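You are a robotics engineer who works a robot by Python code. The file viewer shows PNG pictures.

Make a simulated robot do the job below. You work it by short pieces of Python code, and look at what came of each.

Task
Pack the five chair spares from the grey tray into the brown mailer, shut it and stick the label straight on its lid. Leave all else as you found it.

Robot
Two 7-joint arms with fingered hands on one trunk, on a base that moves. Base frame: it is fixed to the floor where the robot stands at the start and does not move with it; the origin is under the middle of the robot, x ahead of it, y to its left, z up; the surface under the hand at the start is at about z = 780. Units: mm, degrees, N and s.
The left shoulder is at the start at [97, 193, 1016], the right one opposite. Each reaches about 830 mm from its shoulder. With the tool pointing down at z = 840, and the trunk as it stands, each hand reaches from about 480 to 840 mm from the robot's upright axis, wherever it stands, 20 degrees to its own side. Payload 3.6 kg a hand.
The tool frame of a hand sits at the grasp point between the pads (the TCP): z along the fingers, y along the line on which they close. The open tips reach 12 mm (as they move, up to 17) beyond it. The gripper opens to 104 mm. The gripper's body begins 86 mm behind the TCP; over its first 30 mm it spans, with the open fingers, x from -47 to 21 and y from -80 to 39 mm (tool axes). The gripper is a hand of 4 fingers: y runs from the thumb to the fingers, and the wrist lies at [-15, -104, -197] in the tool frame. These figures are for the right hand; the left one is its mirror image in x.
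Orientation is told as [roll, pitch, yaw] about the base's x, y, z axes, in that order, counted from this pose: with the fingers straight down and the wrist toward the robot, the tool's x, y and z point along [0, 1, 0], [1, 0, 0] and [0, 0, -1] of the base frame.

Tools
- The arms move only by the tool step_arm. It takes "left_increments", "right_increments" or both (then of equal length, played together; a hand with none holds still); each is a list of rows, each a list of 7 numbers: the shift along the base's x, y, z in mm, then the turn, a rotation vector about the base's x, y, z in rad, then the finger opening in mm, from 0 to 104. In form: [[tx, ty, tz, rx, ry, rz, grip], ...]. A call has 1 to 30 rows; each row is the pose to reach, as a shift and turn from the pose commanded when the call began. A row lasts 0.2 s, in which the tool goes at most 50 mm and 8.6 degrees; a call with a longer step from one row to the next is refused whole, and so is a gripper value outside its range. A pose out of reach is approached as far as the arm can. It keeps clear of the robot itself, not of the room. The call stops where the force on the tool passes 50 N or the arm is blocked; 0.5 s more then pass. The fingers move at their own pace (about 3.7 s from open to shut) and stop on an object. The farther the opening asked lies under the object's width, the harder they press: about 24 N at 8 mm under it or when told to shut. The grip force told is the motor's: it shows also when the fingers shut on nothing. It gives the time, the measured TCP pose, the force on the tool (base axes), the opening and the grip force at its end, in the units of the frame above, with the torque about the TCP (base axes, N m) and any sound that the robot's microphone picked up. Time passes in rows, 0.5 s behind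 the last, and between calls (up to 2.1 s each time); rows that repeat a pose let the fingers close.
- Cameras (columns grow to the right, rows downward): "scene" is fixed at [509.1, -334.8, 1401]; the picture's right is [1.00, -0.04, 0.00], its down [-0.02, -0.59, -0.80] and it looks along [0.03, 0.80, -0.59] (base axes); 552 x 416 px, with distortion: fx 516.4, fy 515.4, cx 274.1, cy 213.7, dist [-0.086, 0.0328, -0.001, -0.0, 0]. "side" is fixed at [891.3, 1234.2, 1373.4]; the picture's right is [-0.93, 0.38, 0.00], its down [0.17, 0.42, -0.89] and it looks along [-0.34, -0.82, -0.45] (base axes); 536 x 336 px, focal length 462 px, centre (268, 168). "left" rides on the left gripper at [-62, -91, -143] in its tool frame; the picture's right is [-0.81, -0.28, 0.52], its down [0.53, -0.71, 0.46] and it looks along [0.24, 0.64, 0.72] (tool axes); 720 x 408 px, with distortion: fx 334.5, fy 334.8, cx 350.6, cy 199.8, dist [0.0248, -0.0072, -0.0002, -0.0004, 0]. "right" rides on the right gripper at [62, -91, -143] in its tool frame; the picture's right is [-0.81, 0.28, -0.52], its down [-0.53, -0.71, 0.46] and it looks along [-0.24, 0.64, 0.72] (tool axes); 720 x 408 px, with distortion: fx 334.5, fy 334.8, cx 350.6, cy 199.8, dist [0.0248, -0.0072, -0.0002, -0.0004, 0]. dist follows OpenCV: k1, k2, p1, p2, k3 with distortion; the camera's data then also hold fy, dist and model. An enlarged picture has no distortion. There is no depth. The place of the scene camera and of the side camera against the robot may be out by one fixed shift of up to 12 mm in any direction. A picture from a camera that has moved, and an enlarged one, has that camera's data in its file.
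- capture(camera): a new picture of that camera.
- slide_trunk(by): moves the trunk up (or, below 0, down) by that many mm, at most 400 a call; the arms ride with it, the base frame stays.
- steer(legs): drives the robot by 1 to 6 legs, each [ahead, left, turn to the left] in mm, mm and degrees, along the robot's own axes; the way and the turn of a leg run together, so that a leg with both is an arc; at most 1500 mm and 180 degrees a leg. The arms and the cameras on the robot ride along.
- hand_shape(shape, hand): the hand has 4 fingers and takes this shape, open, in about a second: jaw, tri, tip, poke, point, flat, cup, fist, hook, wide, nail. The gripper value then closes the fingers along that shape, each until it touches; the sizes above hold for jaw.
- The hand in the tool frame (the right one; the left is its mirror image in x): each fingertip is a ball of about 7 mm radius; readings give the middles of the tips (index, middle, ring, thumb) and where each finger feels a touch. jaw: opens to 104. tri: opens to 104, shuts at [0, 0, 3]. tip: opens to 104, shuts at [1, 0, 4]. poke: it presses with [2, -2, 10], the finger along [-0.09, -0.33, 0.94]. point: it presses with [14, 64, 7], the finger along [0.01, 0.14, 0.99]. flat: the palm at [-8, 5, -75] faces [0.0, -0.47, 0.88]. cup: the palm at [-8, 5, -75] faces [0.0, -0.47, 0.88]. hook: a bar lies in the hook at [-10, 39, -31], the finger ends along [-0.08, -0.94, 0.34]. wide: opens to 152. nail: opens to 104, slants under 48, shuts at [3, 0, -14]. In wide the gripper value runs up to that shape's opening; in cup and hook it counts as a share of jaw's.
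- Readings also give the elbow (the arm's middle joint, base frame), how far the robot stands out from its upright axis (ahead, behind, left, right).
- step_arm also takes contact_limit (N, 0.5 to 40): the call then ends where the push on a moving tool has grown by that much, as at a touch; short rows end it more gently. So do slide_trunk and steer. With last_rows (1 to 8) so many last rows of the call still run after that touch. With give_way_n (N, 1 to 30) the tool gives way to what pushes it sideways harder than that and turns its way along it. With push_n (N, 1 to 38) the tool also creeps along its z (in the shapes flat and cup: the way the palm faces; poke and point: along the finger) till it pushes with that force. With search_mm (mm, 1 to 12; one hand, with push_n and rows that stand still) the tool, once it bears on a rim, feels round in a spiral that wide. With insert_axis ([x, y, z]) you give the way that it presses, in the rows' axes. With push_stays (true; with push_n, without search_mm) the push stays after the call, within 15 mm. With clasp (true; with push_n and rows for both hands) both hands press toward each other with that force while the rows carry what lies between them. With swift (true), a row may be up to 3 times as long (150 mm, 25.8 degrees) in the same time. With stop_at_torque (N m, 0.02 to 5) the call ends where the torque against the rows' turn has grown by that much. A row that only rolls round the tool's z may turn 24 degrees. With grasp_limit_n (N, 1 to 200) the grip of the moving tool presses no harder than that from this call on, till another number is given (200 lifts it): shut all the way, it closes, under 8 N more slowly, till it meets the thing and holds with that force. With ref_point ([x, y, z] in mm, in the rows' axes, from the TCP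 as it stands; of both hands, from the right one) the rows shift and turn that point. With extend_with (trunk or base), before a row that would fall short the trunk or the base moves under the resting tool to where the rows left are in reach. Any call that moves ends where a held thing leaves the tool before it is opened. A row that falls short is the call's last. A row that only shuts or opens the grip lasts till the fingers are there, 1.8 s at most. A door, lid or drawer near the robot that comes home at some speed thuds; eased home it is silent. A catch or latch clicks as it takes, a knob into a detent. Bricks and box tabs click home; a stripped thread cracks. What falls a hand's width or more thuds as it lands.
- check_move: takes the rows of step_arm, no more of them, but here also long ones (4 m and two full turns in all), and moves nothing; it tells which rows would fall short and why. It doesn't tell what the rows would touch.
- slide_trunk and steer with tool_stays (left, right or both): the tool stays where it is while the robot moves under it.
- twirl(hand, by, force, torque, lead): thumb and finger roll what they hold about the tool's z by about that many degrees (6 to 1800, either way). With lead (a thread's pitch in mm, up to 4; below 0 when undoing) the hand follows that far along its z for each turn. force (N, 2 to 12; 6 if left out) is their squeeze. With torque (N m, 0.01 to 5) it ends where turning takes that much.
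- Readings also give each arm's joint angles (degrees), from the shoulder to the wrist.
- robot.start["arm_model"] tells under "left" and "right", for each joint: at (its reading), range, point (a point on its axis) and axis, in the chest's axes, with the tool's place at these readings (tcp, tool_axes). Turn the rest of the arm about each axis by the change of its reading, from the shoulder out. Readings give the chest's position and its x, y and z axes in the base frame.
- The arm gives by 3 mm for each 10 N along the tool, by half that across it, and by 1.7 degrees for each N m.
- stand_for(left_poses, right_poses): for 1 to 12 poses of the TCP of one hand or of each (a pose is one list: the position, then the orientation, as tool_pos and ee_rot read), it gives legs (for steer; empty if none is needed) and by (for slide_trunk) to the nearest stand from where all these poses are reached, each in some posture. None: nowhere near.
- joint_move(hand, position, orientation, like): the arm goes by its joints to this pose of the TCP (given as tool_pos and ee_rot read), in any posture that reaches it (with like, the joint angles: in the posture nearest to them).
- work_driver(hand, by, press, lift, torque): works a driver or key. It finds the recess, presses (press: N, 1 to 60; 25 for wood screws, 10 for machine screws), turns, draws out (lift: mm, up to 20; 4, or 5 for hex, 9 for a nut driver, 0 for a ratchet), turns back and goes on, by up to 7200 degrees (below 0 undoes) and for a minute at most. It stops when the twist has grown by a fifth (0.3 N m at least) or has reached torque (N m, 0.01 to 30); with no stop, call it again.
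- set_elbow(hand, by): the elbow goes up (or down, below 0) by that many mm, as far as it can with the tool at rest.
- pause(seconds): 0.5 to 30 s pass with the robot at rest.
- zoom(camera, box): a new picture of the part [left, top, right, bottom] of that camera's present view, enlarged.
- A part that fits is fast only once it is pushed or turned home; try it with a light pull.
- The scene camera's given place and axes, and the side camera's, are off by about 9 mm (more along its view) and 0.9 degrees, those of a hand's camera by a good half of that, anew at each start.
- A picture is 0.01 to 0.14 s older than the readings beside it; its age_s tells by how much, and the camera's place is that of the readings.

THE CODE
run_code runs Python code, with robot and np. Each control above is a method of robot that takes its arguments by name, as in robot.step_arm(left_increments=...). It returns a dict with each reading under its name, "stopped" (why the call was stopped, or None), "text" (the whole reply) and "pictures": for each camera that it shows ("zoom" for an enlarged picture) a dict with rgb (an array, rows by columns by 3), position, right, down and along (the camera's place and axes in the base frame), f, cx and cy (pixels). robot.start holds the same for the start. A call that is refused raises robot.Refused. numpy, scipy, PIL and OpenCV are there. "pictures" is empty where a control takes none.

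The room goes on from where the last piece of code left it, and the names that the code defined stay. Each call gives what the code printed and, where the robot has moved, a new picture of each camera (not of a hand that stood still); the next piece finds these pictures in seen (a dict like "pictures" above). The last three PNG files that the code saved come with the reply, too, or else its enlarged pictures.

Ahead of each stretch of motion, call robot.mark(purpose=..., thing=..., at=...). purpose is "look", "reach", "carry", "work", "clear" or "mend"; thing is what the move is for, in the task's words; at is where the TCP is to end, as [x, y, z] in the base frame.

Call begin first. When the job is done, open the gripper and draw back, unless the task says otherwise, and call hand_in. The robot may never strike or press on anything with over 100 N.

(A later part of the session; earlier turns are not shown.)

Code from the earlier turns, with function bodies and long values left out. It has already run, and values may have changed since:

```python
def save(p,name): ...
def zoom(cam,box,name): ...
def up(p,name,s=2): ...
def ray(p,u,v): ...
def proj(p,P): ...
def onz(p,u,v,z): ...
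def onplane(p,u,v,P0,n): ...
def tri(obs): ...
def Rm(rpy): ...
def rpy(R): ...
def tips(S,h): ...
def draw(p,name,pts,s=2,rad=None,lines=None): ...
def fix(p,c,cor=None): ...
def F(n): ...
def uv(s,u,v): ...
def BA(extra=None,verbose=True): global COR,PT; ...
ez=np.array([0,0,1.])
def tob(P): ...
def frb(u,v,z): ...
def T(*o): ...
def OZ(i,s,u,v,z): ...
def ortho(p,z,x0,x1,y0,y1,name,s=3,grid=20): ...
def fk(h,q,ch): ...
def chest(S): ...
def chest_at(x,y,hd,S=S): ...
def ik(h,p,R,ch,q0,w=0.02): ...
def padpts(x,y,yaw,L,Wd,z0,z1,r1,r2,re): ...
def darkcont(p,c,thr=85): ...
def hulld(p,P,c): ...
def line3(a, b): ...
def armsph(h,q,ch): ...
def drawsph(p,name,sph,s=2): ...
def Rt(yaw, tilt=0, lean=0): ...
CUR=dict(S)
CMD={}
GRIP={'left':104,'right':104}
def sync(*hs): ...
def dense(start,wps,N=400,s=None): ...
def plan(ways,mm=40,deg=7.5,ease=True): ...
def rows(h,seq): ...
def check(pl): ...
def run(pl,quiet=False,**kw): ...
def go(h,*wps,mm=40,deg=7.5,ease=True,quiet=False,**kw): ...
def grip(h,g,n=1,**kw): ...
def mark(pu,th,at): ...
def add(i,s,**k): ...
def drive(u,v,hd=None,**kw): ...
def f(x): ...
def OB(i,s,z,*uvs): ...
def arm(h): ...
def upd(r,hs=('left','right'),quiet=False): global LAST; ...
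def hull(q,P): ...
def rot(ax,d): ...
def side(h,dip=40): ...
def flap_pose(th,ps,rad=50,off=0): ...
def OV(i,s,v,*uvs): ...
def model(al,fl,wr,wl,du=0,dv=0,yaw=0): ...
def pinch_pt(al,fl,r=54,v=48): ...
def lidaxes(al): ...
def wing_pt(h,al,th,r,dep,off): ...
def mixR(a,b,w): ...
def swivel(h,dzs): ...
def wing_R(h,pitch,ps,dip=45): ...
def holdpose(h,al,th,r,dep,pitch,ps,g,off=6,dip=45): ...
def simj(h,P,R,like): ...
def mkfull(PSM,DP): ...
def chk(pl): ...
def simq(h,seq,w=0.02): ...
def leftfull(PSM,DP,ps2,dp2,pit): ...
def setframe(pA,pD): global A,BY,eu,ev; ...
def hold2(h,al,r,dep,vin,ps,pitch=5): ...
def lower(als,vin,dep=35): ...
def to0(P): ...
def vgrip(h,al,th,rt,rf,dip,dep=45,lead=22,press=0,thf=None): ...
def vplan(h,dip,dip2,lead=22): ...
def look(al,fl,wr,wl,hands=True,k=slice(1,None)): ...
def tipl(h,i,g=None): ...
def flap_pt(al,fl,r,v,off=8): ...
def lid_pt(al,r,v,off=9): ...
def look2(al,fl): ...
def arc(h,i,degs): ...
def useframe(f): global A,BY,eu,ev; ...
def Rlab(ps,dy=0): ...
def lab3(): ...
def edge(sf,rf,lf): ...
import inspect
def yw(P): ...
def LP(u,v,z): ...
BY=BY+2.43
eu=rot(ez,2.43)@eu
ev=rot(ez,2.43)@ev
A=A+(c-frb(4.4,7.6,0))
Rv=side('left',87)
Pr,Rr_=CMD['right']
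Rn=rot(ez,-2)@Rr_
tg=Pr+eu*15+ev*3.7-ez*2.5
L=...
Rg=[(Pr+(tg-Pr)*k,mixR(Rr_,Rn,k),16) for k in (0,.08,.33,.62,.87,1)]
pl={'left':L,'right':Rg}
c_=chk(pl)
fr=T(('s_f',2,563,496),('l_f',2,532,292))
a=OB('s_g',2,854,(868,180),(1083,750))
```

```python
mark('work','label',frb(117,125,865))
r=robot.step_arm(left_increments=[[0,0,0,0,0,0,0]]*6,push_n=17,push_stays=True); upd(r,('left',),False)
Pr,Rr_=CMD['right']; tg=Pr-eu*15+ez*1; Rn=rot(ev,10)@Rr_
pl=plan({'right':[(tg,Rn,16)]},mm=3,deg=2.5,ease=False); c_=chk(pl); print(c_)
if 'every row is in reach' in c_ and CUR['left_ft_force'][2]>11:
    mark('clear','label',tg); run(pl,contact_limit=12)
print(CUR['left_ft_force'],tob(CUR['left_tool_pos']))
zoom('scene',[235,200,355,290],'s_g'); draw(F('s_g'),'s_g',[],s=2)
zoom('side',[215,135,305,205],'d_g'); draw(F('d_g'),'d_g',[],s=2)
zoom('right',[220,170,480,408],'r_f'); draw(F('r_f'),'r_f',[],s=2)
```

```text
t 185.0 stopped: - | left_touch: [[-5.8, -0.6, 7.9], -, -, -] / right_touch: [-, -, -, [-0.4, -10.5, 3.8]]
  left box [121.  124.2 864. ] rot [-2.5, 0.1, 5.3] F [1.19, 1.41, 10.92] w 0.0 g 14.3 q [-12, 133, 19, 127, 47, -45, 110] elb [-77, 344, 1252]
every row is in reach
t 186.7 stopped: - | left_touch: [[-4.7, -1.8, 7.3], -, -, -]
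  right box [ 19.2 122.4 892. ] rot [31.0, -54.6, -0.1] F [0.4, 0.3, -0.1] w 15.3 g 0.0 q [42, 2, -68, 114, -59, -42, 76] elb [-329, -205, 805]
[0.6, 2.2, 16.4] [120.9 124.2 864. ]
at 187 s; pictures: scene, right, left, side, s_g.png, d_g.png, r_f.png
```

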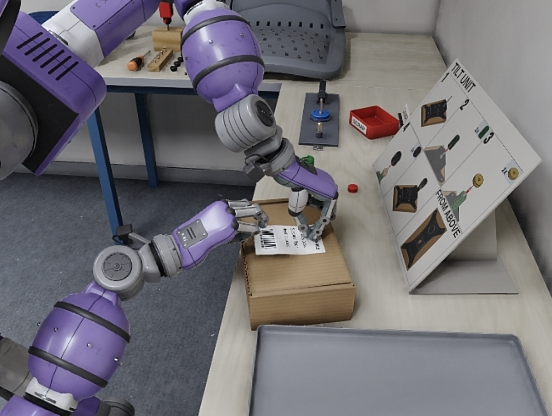

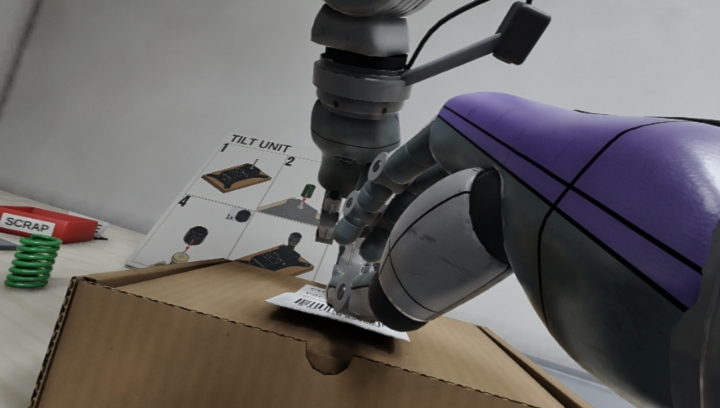

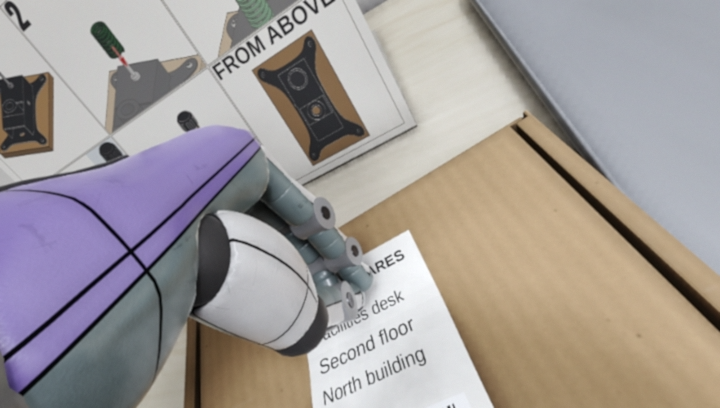

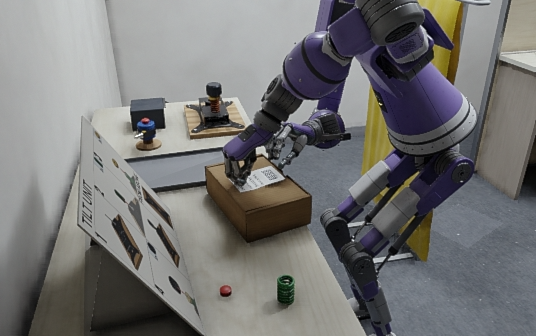

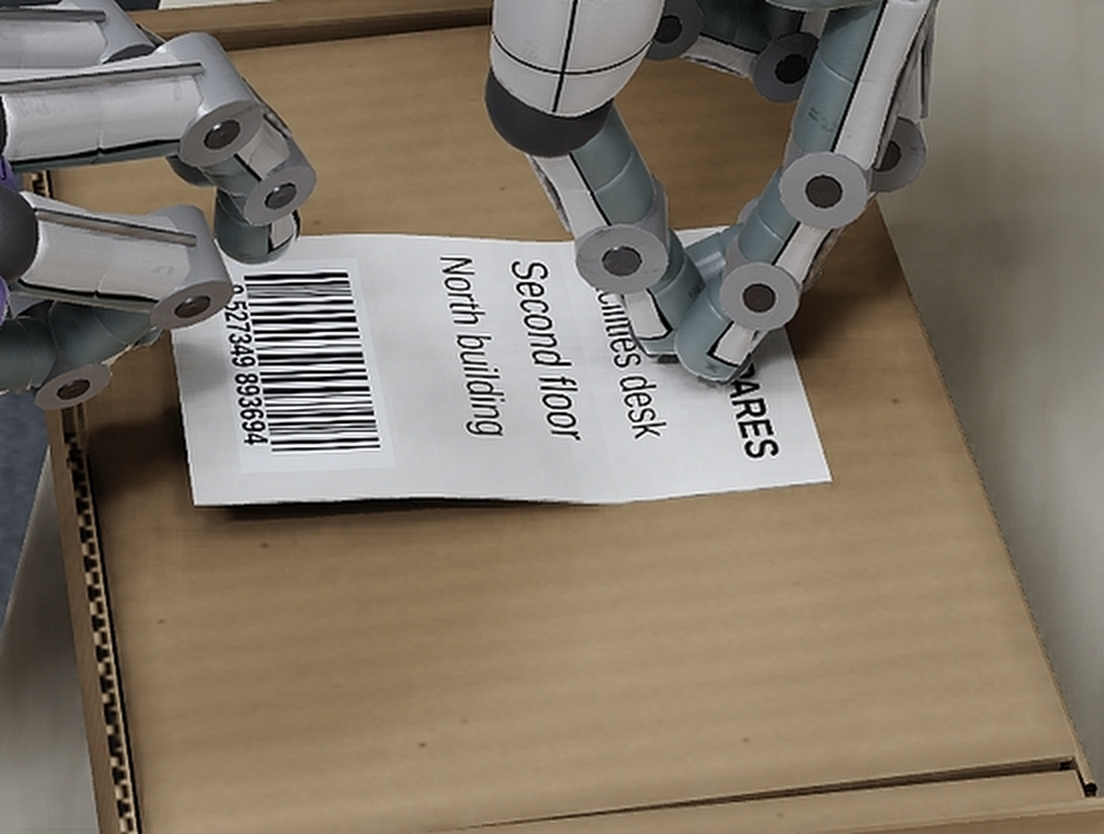

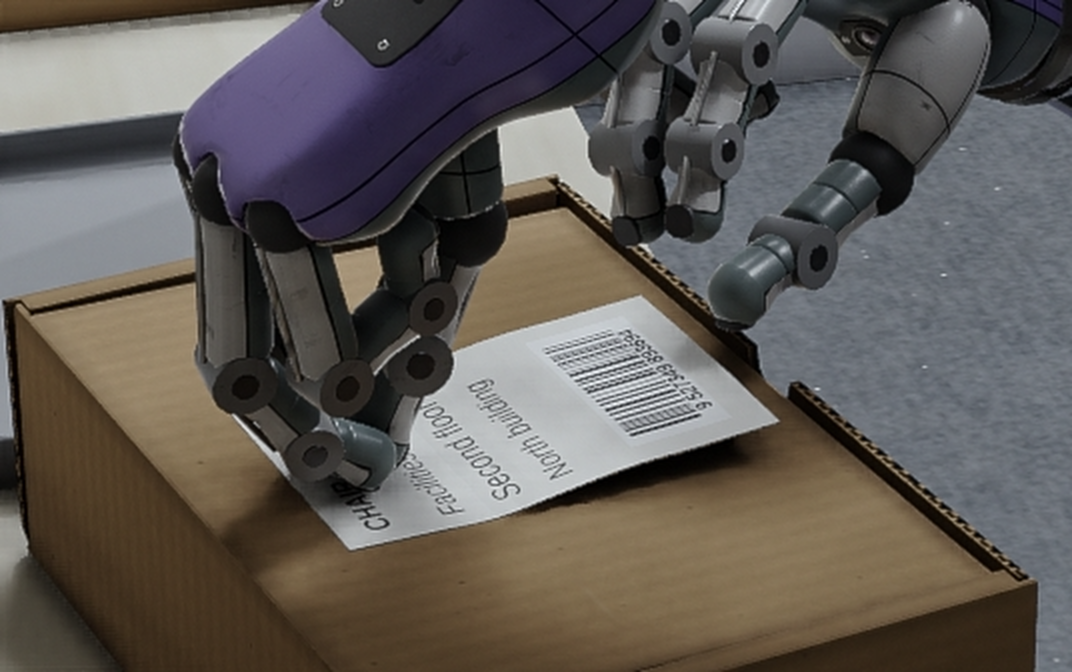

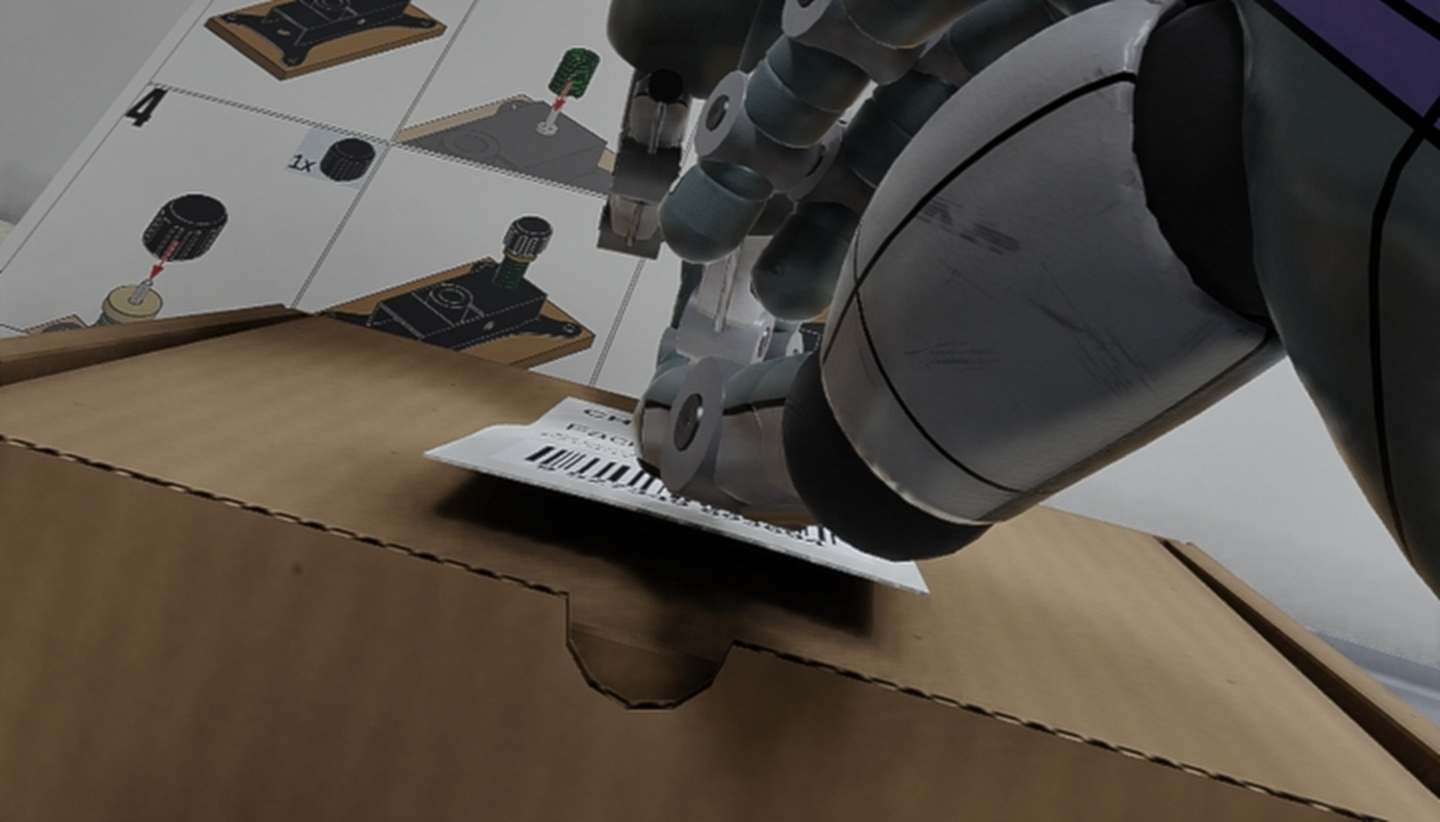

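```python
a=OB('s_g',2,853.5,(786,330),(832,482)); print('s lab',a,yw(a))
a=OB('d_g',2,853.5,(351,549),(240,424)); print('d lab',a,yw(a))
nl=T(('d_g',2,779,421),('r_f',2,424,454)); nr=T(('d_g',2,641,295),('r_f',2,929,593),('s_g',2,194,504)); print(nl[1:],nr[1:],yw([nl[1],nr[1]]))
print('table edge',OB('s_g',2,780,(0,635),(48,455)))
print('box corners frame0',[to0(frb(u,v,780)) for u,v in ((0,0),(162,0),(162,248),(0,248))])
print(robot.start['pictures'].keys())
from PIL import Image
s0=robot.start['pictures']['scene']['rgb']; s1=robot.capture(camera='scene')['pictures']['scene']['rgb']
Image.fromarray(np.hstack([s0,s1])).resize((552*3,int(416*1.5)),Image.LANCZOS).save('cmp.png')
d0=robot.start['pictures']['side']['rgb']; d1=robot.capture(camera='side')['pictures']['side']['rgb']
Image.fromarray(np.hstack([d0,d1])).resize((536*3,int(336*1.5)),Image.LANCZOS).save('cmp2.png')
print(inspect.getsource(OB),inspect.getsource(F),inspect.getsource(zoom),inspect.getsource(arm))
```

```text
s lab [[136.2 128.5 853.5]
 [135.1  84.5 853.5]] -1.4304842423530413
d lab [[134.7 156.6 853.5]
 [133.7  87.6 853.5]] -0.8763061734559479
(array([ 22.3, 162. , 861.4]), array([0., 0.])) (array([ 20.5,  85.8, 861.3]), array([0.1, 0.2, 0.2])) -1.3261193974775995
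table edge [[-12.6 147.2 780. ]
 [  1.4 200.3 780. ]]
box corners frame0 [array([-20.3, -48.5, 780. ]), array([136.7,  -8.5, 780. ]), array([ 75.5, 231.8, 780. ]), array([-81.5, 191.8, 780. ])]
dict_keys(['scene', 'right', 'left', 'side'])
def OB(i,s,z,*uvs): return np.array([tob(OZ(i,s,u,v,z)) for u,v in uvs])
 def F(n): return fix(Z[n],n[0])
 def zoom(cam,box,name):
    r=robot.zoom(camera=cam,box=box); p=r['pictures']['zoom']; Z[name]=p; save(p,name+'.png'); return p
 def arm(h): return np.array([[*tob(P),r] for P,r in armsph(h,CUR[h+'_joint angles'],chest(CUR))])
at 187 s; pictures: cmp.png, cmp2.png
```

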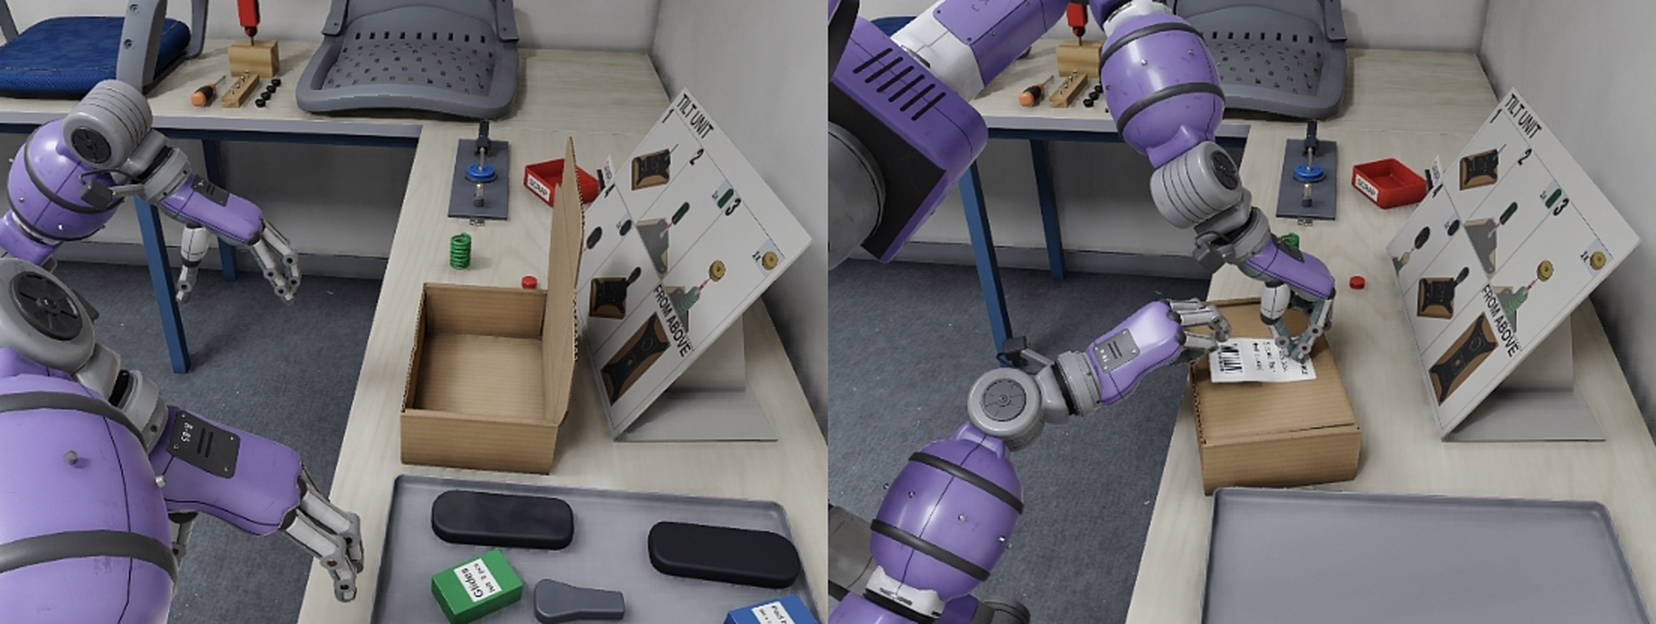

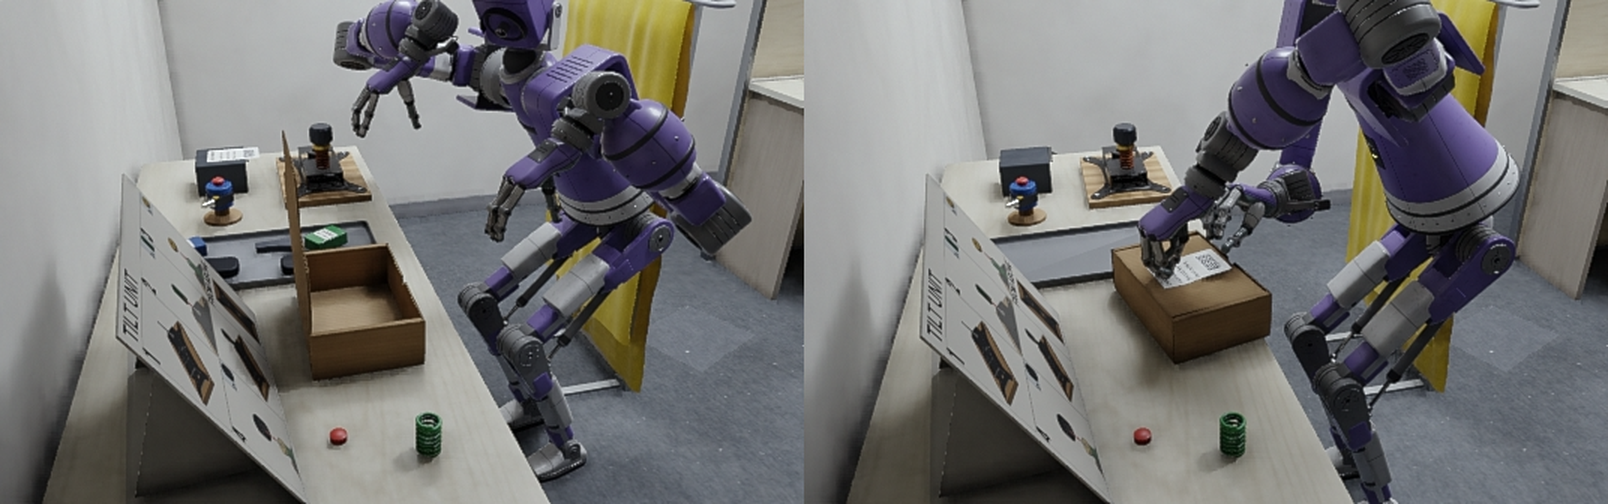

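```python
sync('left'); CMD['left']=(CMD['left'][0]-ez*8,CMD['left'][1]); GRIP['left']=0
Pr,Rr_=CMD['right']; Rp=rot(ev,8)@Rr_
ft=np.array(CUR['right_fingertips']); print([tob(frb(0,0,824)+Rp@t_) for t_ in ft])
Rv=side('left',87)
pl=plan({'left':[(frb(121,124,880),Rv,0),(frb(120,124,886),Rv,0),(frb(119,124,886),Rv,0)],
         'right':[(frb(-22,138,882),mixR(Rr_,Rp,.5),16),(frb(-40,162,842),Rp,16),(frb(-29,168,824),Rp,16)]},mm=30)
n=7
for k in range(1,n+1):
    s_=min(1,k/(n-0.5))
    pl['left'].append((frb(119,124,886-4*s_),Rv,0)); pl['right'].append((frb(-29+52*s_,168+7*s_,824),Rp,16))
c_=chk(pl); print(len(pl['left']),c_)
for p,R_,g in pl['right']: print(tob(p),tob(p+R_@ft[1]),tob(p+R_@ft[3]))
```

```text
[array([ 10.8,   9.2, 835.5]), array([ 15.8,  -6.9, 830.2]), array([-35. , -47.2, 843.2]), array([ -9.2,   2.5, 810.6])]
13 every row is in reach
[  7.2 125.6 891.6] [ 22.1 118.6 899.8] [ -0.4 128.  877.2]
[-14.9 133.7 885.8] [  0.4 126.7 893.4] [-22.9 136.1 871.7]
[-29.9 145.7 871.9] [-14.4 138.8 878.8] [-38.6 148.2 858.1]
[-38.1 157.2 852. ] [-22.3 150.3 858.4] [-47.2 159.7 838.6]
[-37.4 166.4 830.3] [-21.6 159.4 836.5] [-46.6 168.8 816.9]
[-29. 168. 824.] [-13.2 161.1 830.2] [-38.2 170.5 810.6]
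[-21.  169.1 824. ] [ -5.2 162.2 830.2] [-30.2 171.6 810.6]
[-13.  170.2 824. ] [  2.8 163.2 830.2] [-22.2 172.6 810.6]
[ -5.  171.2 824. ] [ 10.8 164.3 830.2] [-14.2 173.7 810.6]
[  3.  172.3 824. ] [ 18.8 165.4 830.2] [ -6.2 174.8 810.6]
[ 11.  173.4 824. ] [ 26.8 166.5 830.2] [  1.8 175.9 810.6]
[ 19.  174.5 824. ] [ 34.8 167.5 830.2] [  9.8 176.9 810.6]
[ 23. 175. 824.] [ 38.8 168.1 830.2] [ 13.8 177.5 810.6]
at 187 s; pictures: scene, side
```

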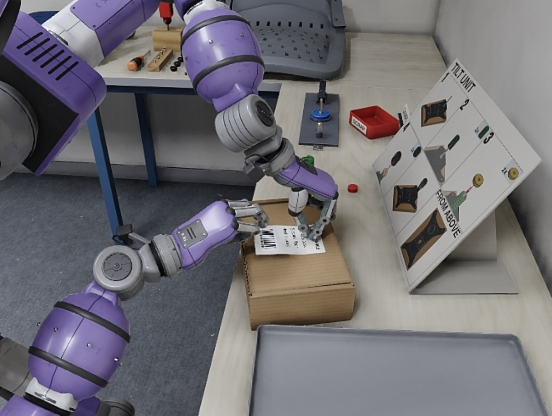

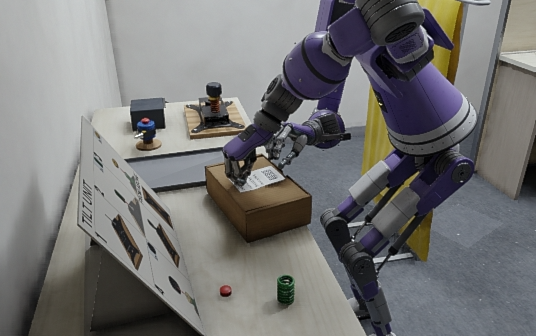

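```python
mark('mend','mailer',pl['right'][-1][0]); run(pl)
zoom('scene',[235,180,405,335],'s_g'); draw(F('s_g'),'s_g',[],s=2)
zoom('side',[175,140,335,260],'d_g'); draw(F('d_g'),'d_g',[],s=2)
zoom('left',[180,100,720,408],'l_f'); draw(F('l_f'),'l_f',[],s=2)
```

```text
t 189.8 stopped: - | right_touch: [-, [-11.9, 34.6, -0.9], -, -]
  left box [115.6 123.1 883.8] rot [-2.9, 0.8, 5.2] F [-0.1, -0.6, 0.0] w 0.0 g 2.8 q [-7, 133, 18, 128, 52, -45, 106] elb [-88, 346, 1263]
  right box [ 24.1 174.1 823.9] rot [29.8, -46.9, 0.7] F [-0.8, 0.5, 0.1] w 15.6 g 0.0 q [48, -3, -78, 98, -60, -51, 90] elb [-294, -187, 815]
at 190 s; pictures: scene, right, left, side, s_g.png, d_g.png, l_f.png
```

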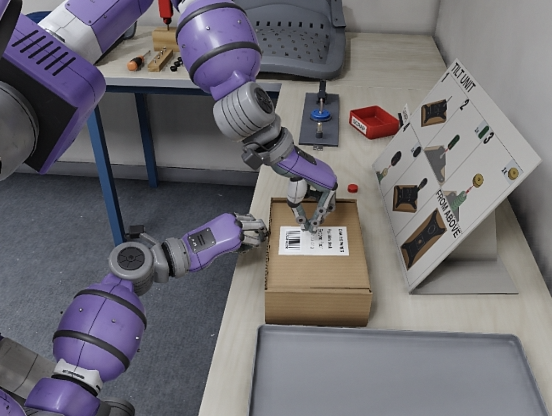

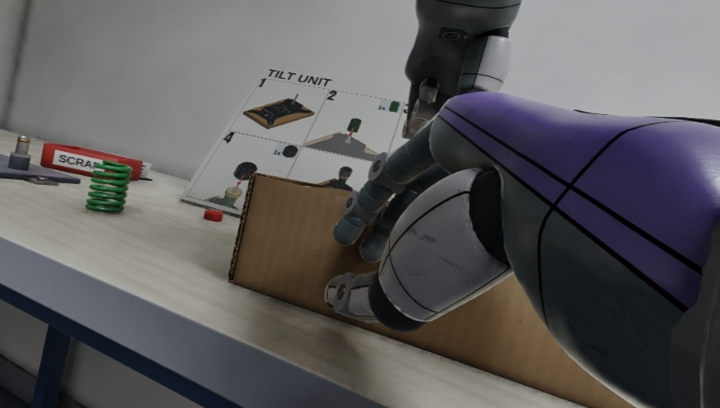

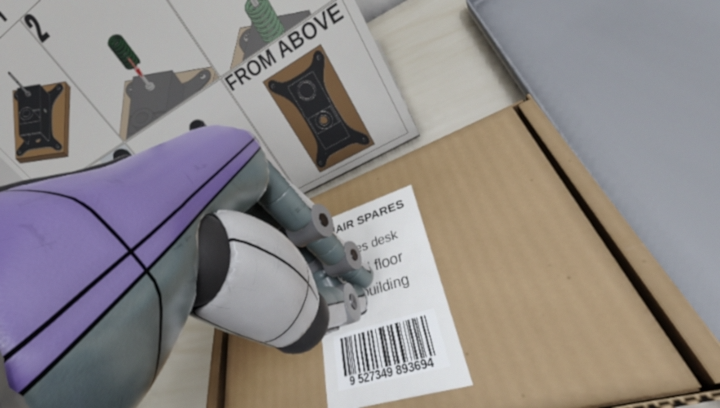

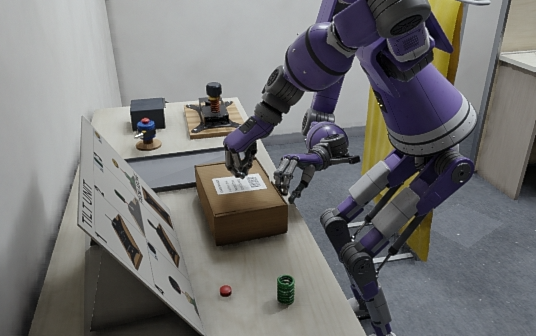

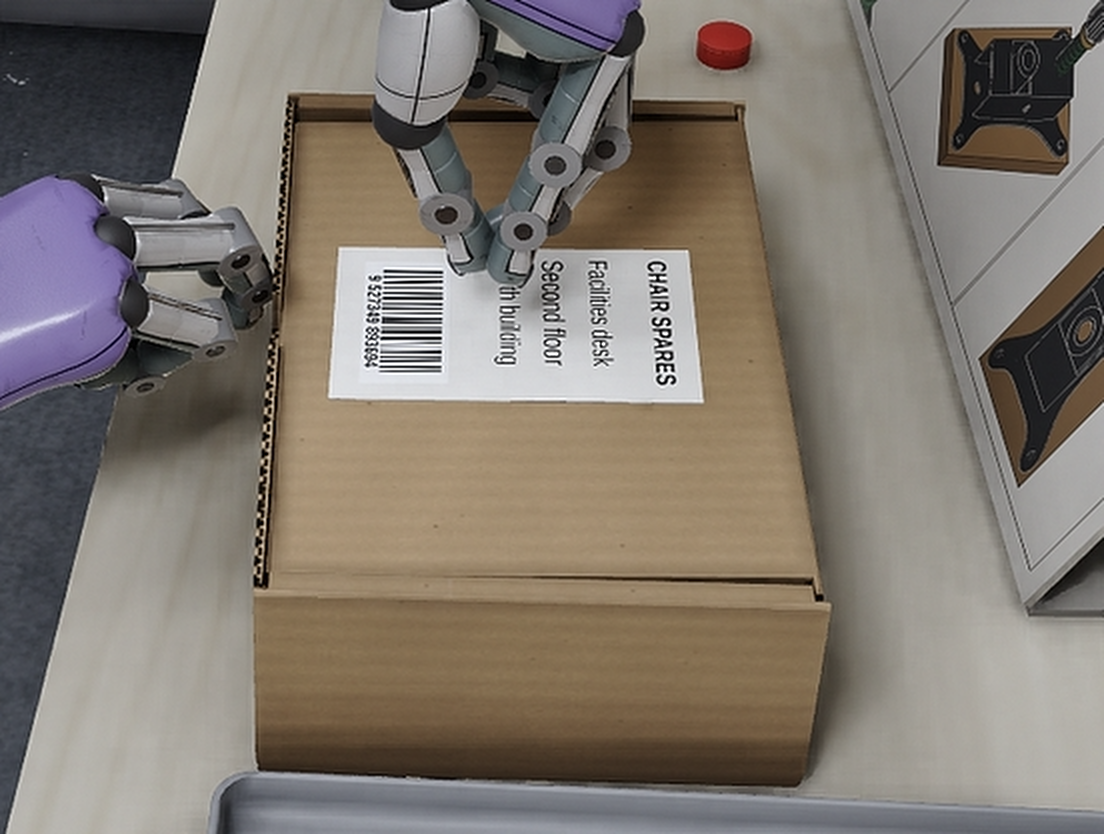

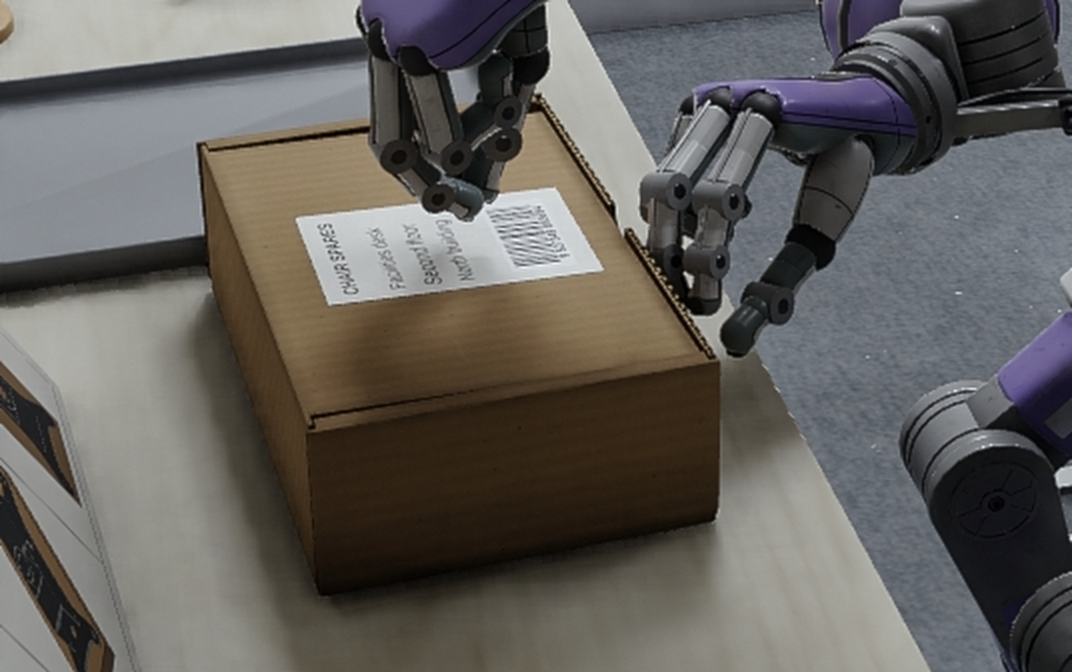

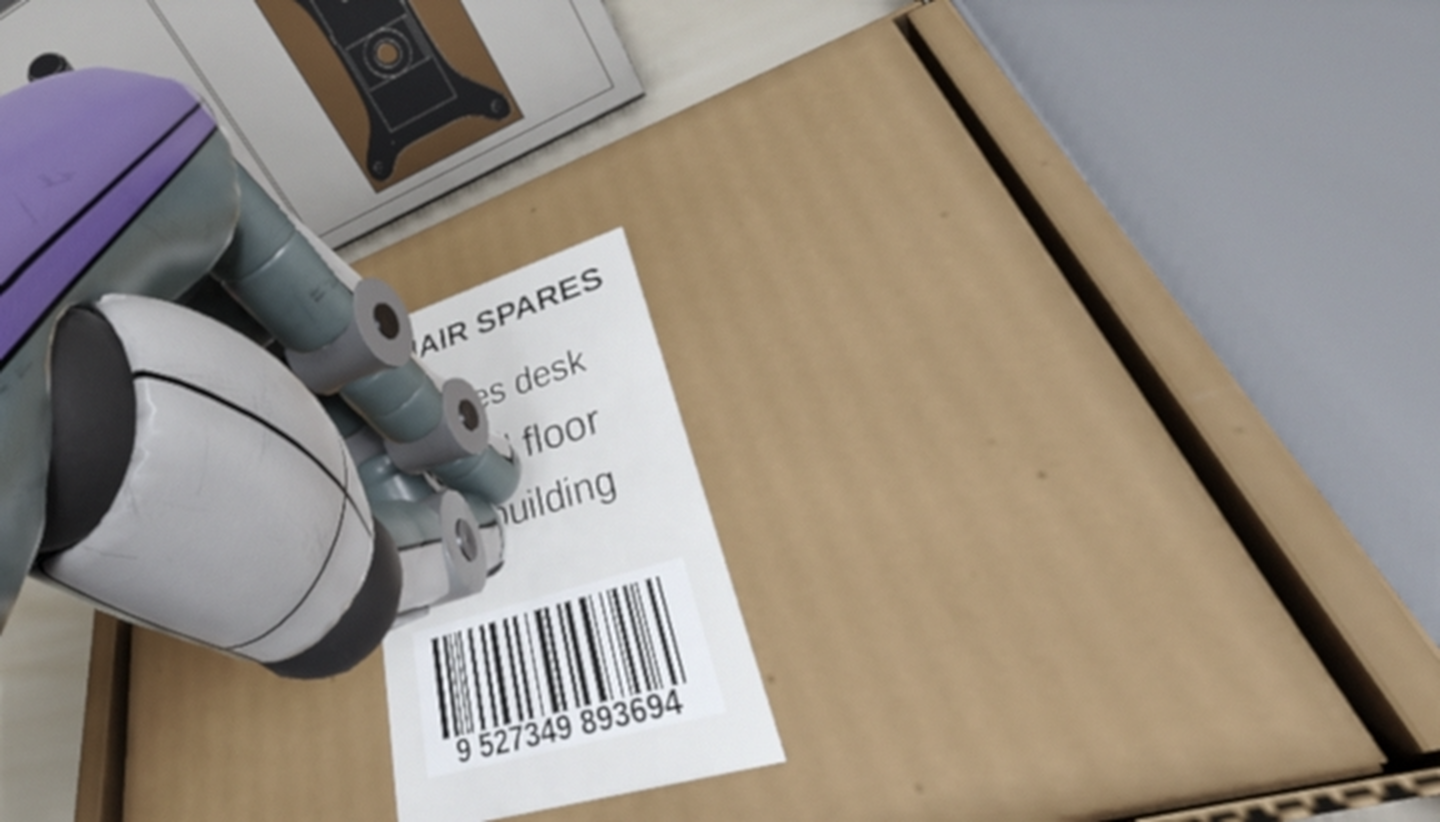

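```python
C=OB('s_g',2,856,(254,596),(830,603),(745,102),(289,94)); print(C)
Lb=OB('s_g',2,853.3,(704,403),(689,250)); Ln=OB('s_g',2,850,(328,399),(339,247)); print(Lb,Ln)
ang=lambda d: np.degrees(np.arctan2(d[1],d[0]))
ab=np.mean([ang(C[1]-C[0]),ang(C[2]-C[3]),ang(C[3]-C[0])-90,ang(C[2]-C[1])-90]); al=np.mean([ang(Lb[0]-Ln[0]),ang(Lb[1]-Ln[1]),ang(Lb[1]-Lb[0])-90,ang(Ln[1]-Ln[0])-90]); print('box',ab,'label',al)
cb=frb(*C.mean(0)[:2],0); BY+=ab; eu=rot(ez,ab)@eu; ev=rot(ez,ab)@ev; A=A+(cb-frb(81.5,122,0))
print('label',OB('s_g',2,853.3,(704,403),(689,250)),OB('s_g',2,850,(328,399),(339,247)))
print('centre in frame 0',to0(cb),BY)
sync(); print(tob(CMD['left'][0]),tob(CMD['right'][0]),CUR['left_fingertips'])
Rv=CMD['left'][1]
pl=plan({'left':[(frb(78,122,866),Rv,0),(frb(78,122,856),Rv,0),(frb(60,122,876),Rv,0),(frb(40,122,864),Rv,0),(frb(40,122,854),Rv,0)]},mm=10); print(chk(pl))
```

```text
[[ 24.4   6.  856. ]
 [183.1 -19.9 856. ]
 [225.9 224.  856. ]
 [ 67.8 252.4 856. ]]
[[171.2  71.4 853.3]
 [186.  146.9 853.3]] [[ 58.3  93.7 850. ]
 [ 73.1 169.5 850. ]]
box -9.847267432293771 label -11.16803494669736
label [[134.3  86.2 853.3]
 [136.  163.2 853.3]] [[ 19.2  88.9 850. ]
 [ 20.9 166.1 850. ]]
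centre in frame 0 [72.5 94.5  0. ] -4.6781637078237015
[ 70.7 127.8 883.8] [-28.2 162.3 823.9] [[-7.9, 0.1, 3.1], [8.7, 0.7, 3.1], [24.8, -4.9, -63.4], [0.7, -9.6, 2.7]]
every row is in reach
at 190 s; pictures: scene, side
```

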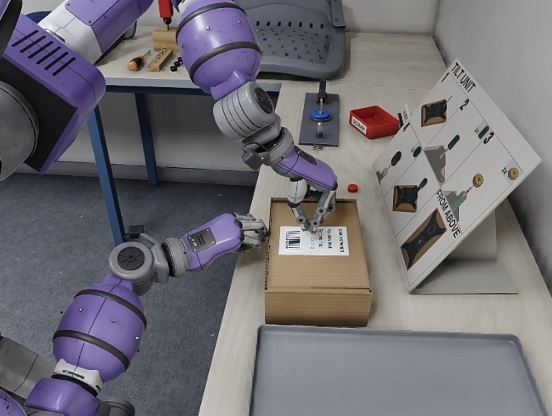

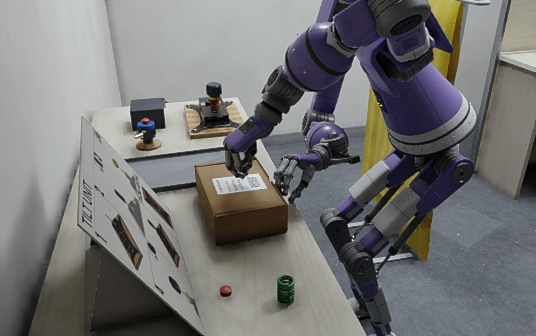

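```python
Rp=CMD['right'][1]
pl=plan({'left':[(frb(76,126,874),Rv,0),(frb(79,125,865),Rv,0)],'right':[(frb(-62,148,838),Rp,26),(frb(-110,95,890),Rp,44)]},mm=36)
c_=chk(pl); print(len(pl['left']),c_)
if 'every row is in reach' in c_:
    for z in (861,857.5,855): pl['left'].append((frb(79,125,z),Rv,0)); pl['right'].append(pl['right'][-1])
    mark('work','label',frb(79,125,861)); run(pl)
    if CUR['left_ft_force'][2]>6:
        mark('work','label',frb(40,126,860))
        run({'left':[(frb(u,125.5,z),Rv,0) for u,z in ((79,864),(70,872),(50,872),(41,866),(40,860.5),(40,856.5),(40,853.5))]})
zoom('scene',[250,195,380,290],'s_g'); draw(F('s_g'),'s_g',[],s=2)
```

```text
5 every row is in reach
t 192.4 stopped: - | left_touch: [-, -, -, [-0.2, -9.4, 8.6]]
  left box [ 78.2 125.4 863.7] rot [-3.2, 0.7, 4.9] F [-6.4, 1.3, 21.5] w 0.0 g 13.9 q [-12, 133, 20, 126, 48, -44, 109] elb [-155, 311, 1251]
  right box [-109.7   90.8  888.3] rot [29.8, -46.9, 0.7] F [0.3, -0.7, -0.2] w 42.6 g 0.0 q [46, 8, -85, 127, -56, -65, 76] elb [-301, -302, 809]
  OFF left [ 79. 125. 855.]
t 194.0 stopped: - | left_touch: [-, -, -, [-0.8, -6.3, 6.3]]
  left box [ 43.9 125.4 862.9] rot [-2.9, -0.6, 5.3] F [2.7, 3.5, 39.1] w 0.0 g 13.8 q [-11, 129, 19, 134, 42, -51, 113] elb [-168, 325, 1245]
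  OFF left [ 40.  125.5 853.5]
at 194 s; pictures: scene, right, left, side, s_g.png
```

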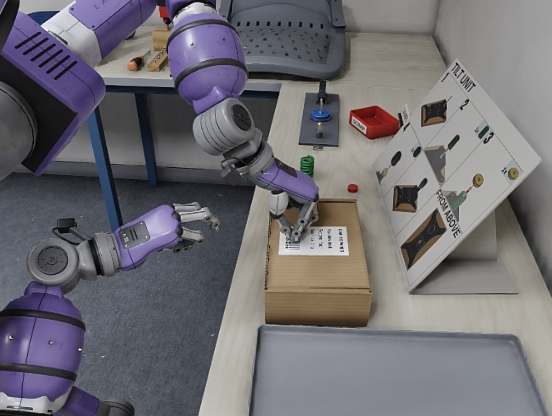

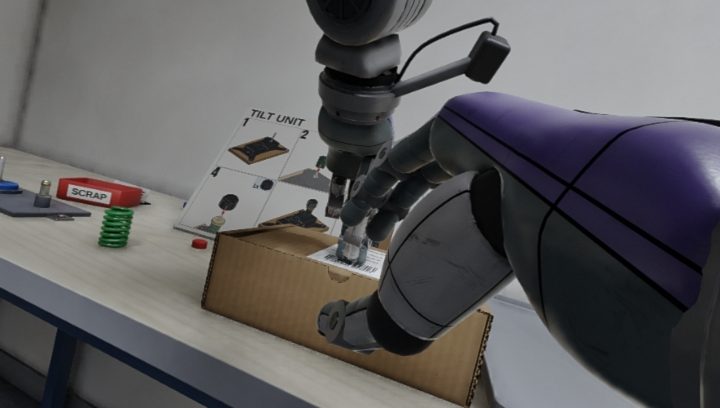

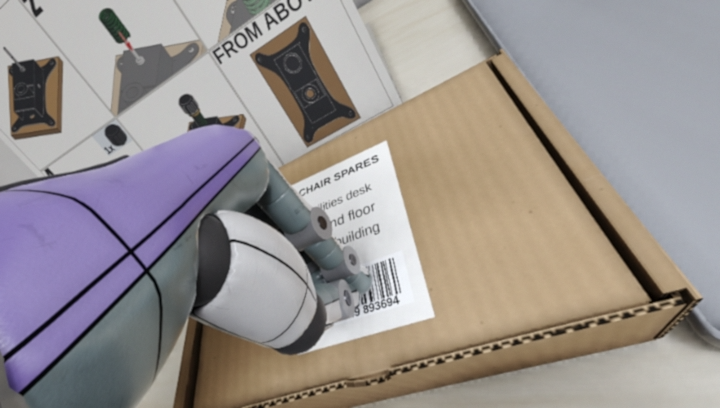

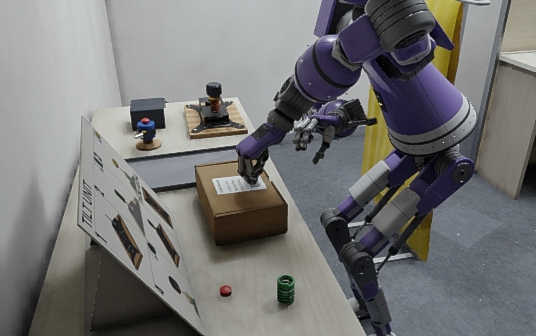

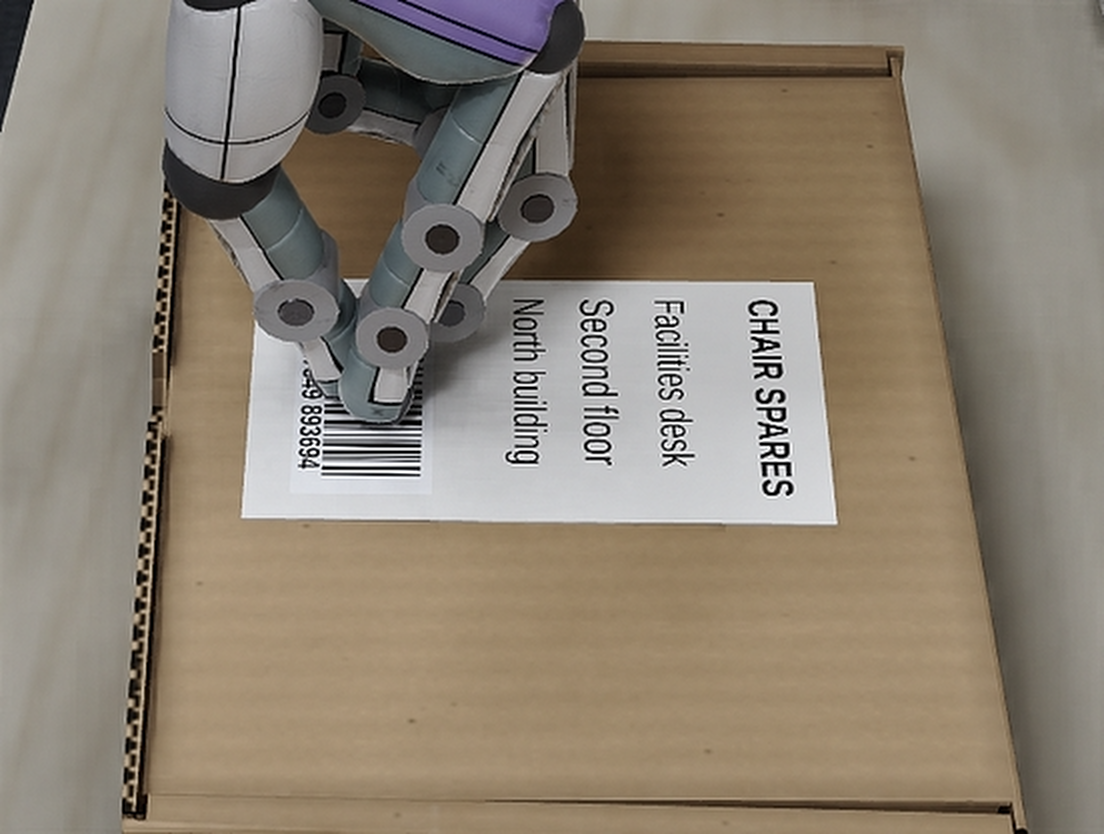

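```python
CMD['left']=(CMD['left'][0]-ez*18-eu*4,CMD['left'][1])
Ro=side('left',66)
pl=plan({'left':[(frb(43,126,885),Rv,0),(frb(60,170,935),mixR(Rv,Ro,.4),20),(frb(70,270,965),Ro,44)]},mm=38); c_=chk(pl); print(c_,[tob(p).round().tolist() for p,_,_ in pl['left']])
if 'every row is in reach' in c_:
    mark('clear','label',pl['left'][-1][0]); run(pl)
zoom('scene',[245,180,395,335],'s_g'); draw(F('s_g'),'s_g',[],s=2)
zoom('side',[185,150,305,255],'d_g'); draw(F('d_g'),'d_g',[],s=2)
zoom('right',[280,225,400,300],'r_g'); draw(F('r_g'),'r_g',[],s=2)
```

```text
every row is in reach [[41.0, 126.0, 865.0], [46.0, 131.0, 900.0], [56.0, 155.0, 925.0], [63.0, 185.0, 943.0], [67.0, 219.0, 956.0], [70.0, 254.0, 964.0], [70.0, 270.0, 965.0]]
t 195.9 stopped: - | 
  left box [ 70.5 270.5 965.8] rot [-24.0, 1.2, -5.3] F [-0.4, -0.4, -0.1] w 41.2 g 0.0 q [46, 105, -22, 105, 119, -40, 13] elb [-312, 405, 1186]
at 196 s; pictures: scene, left, side, s_g.png, d_g.png, r_g.png
```

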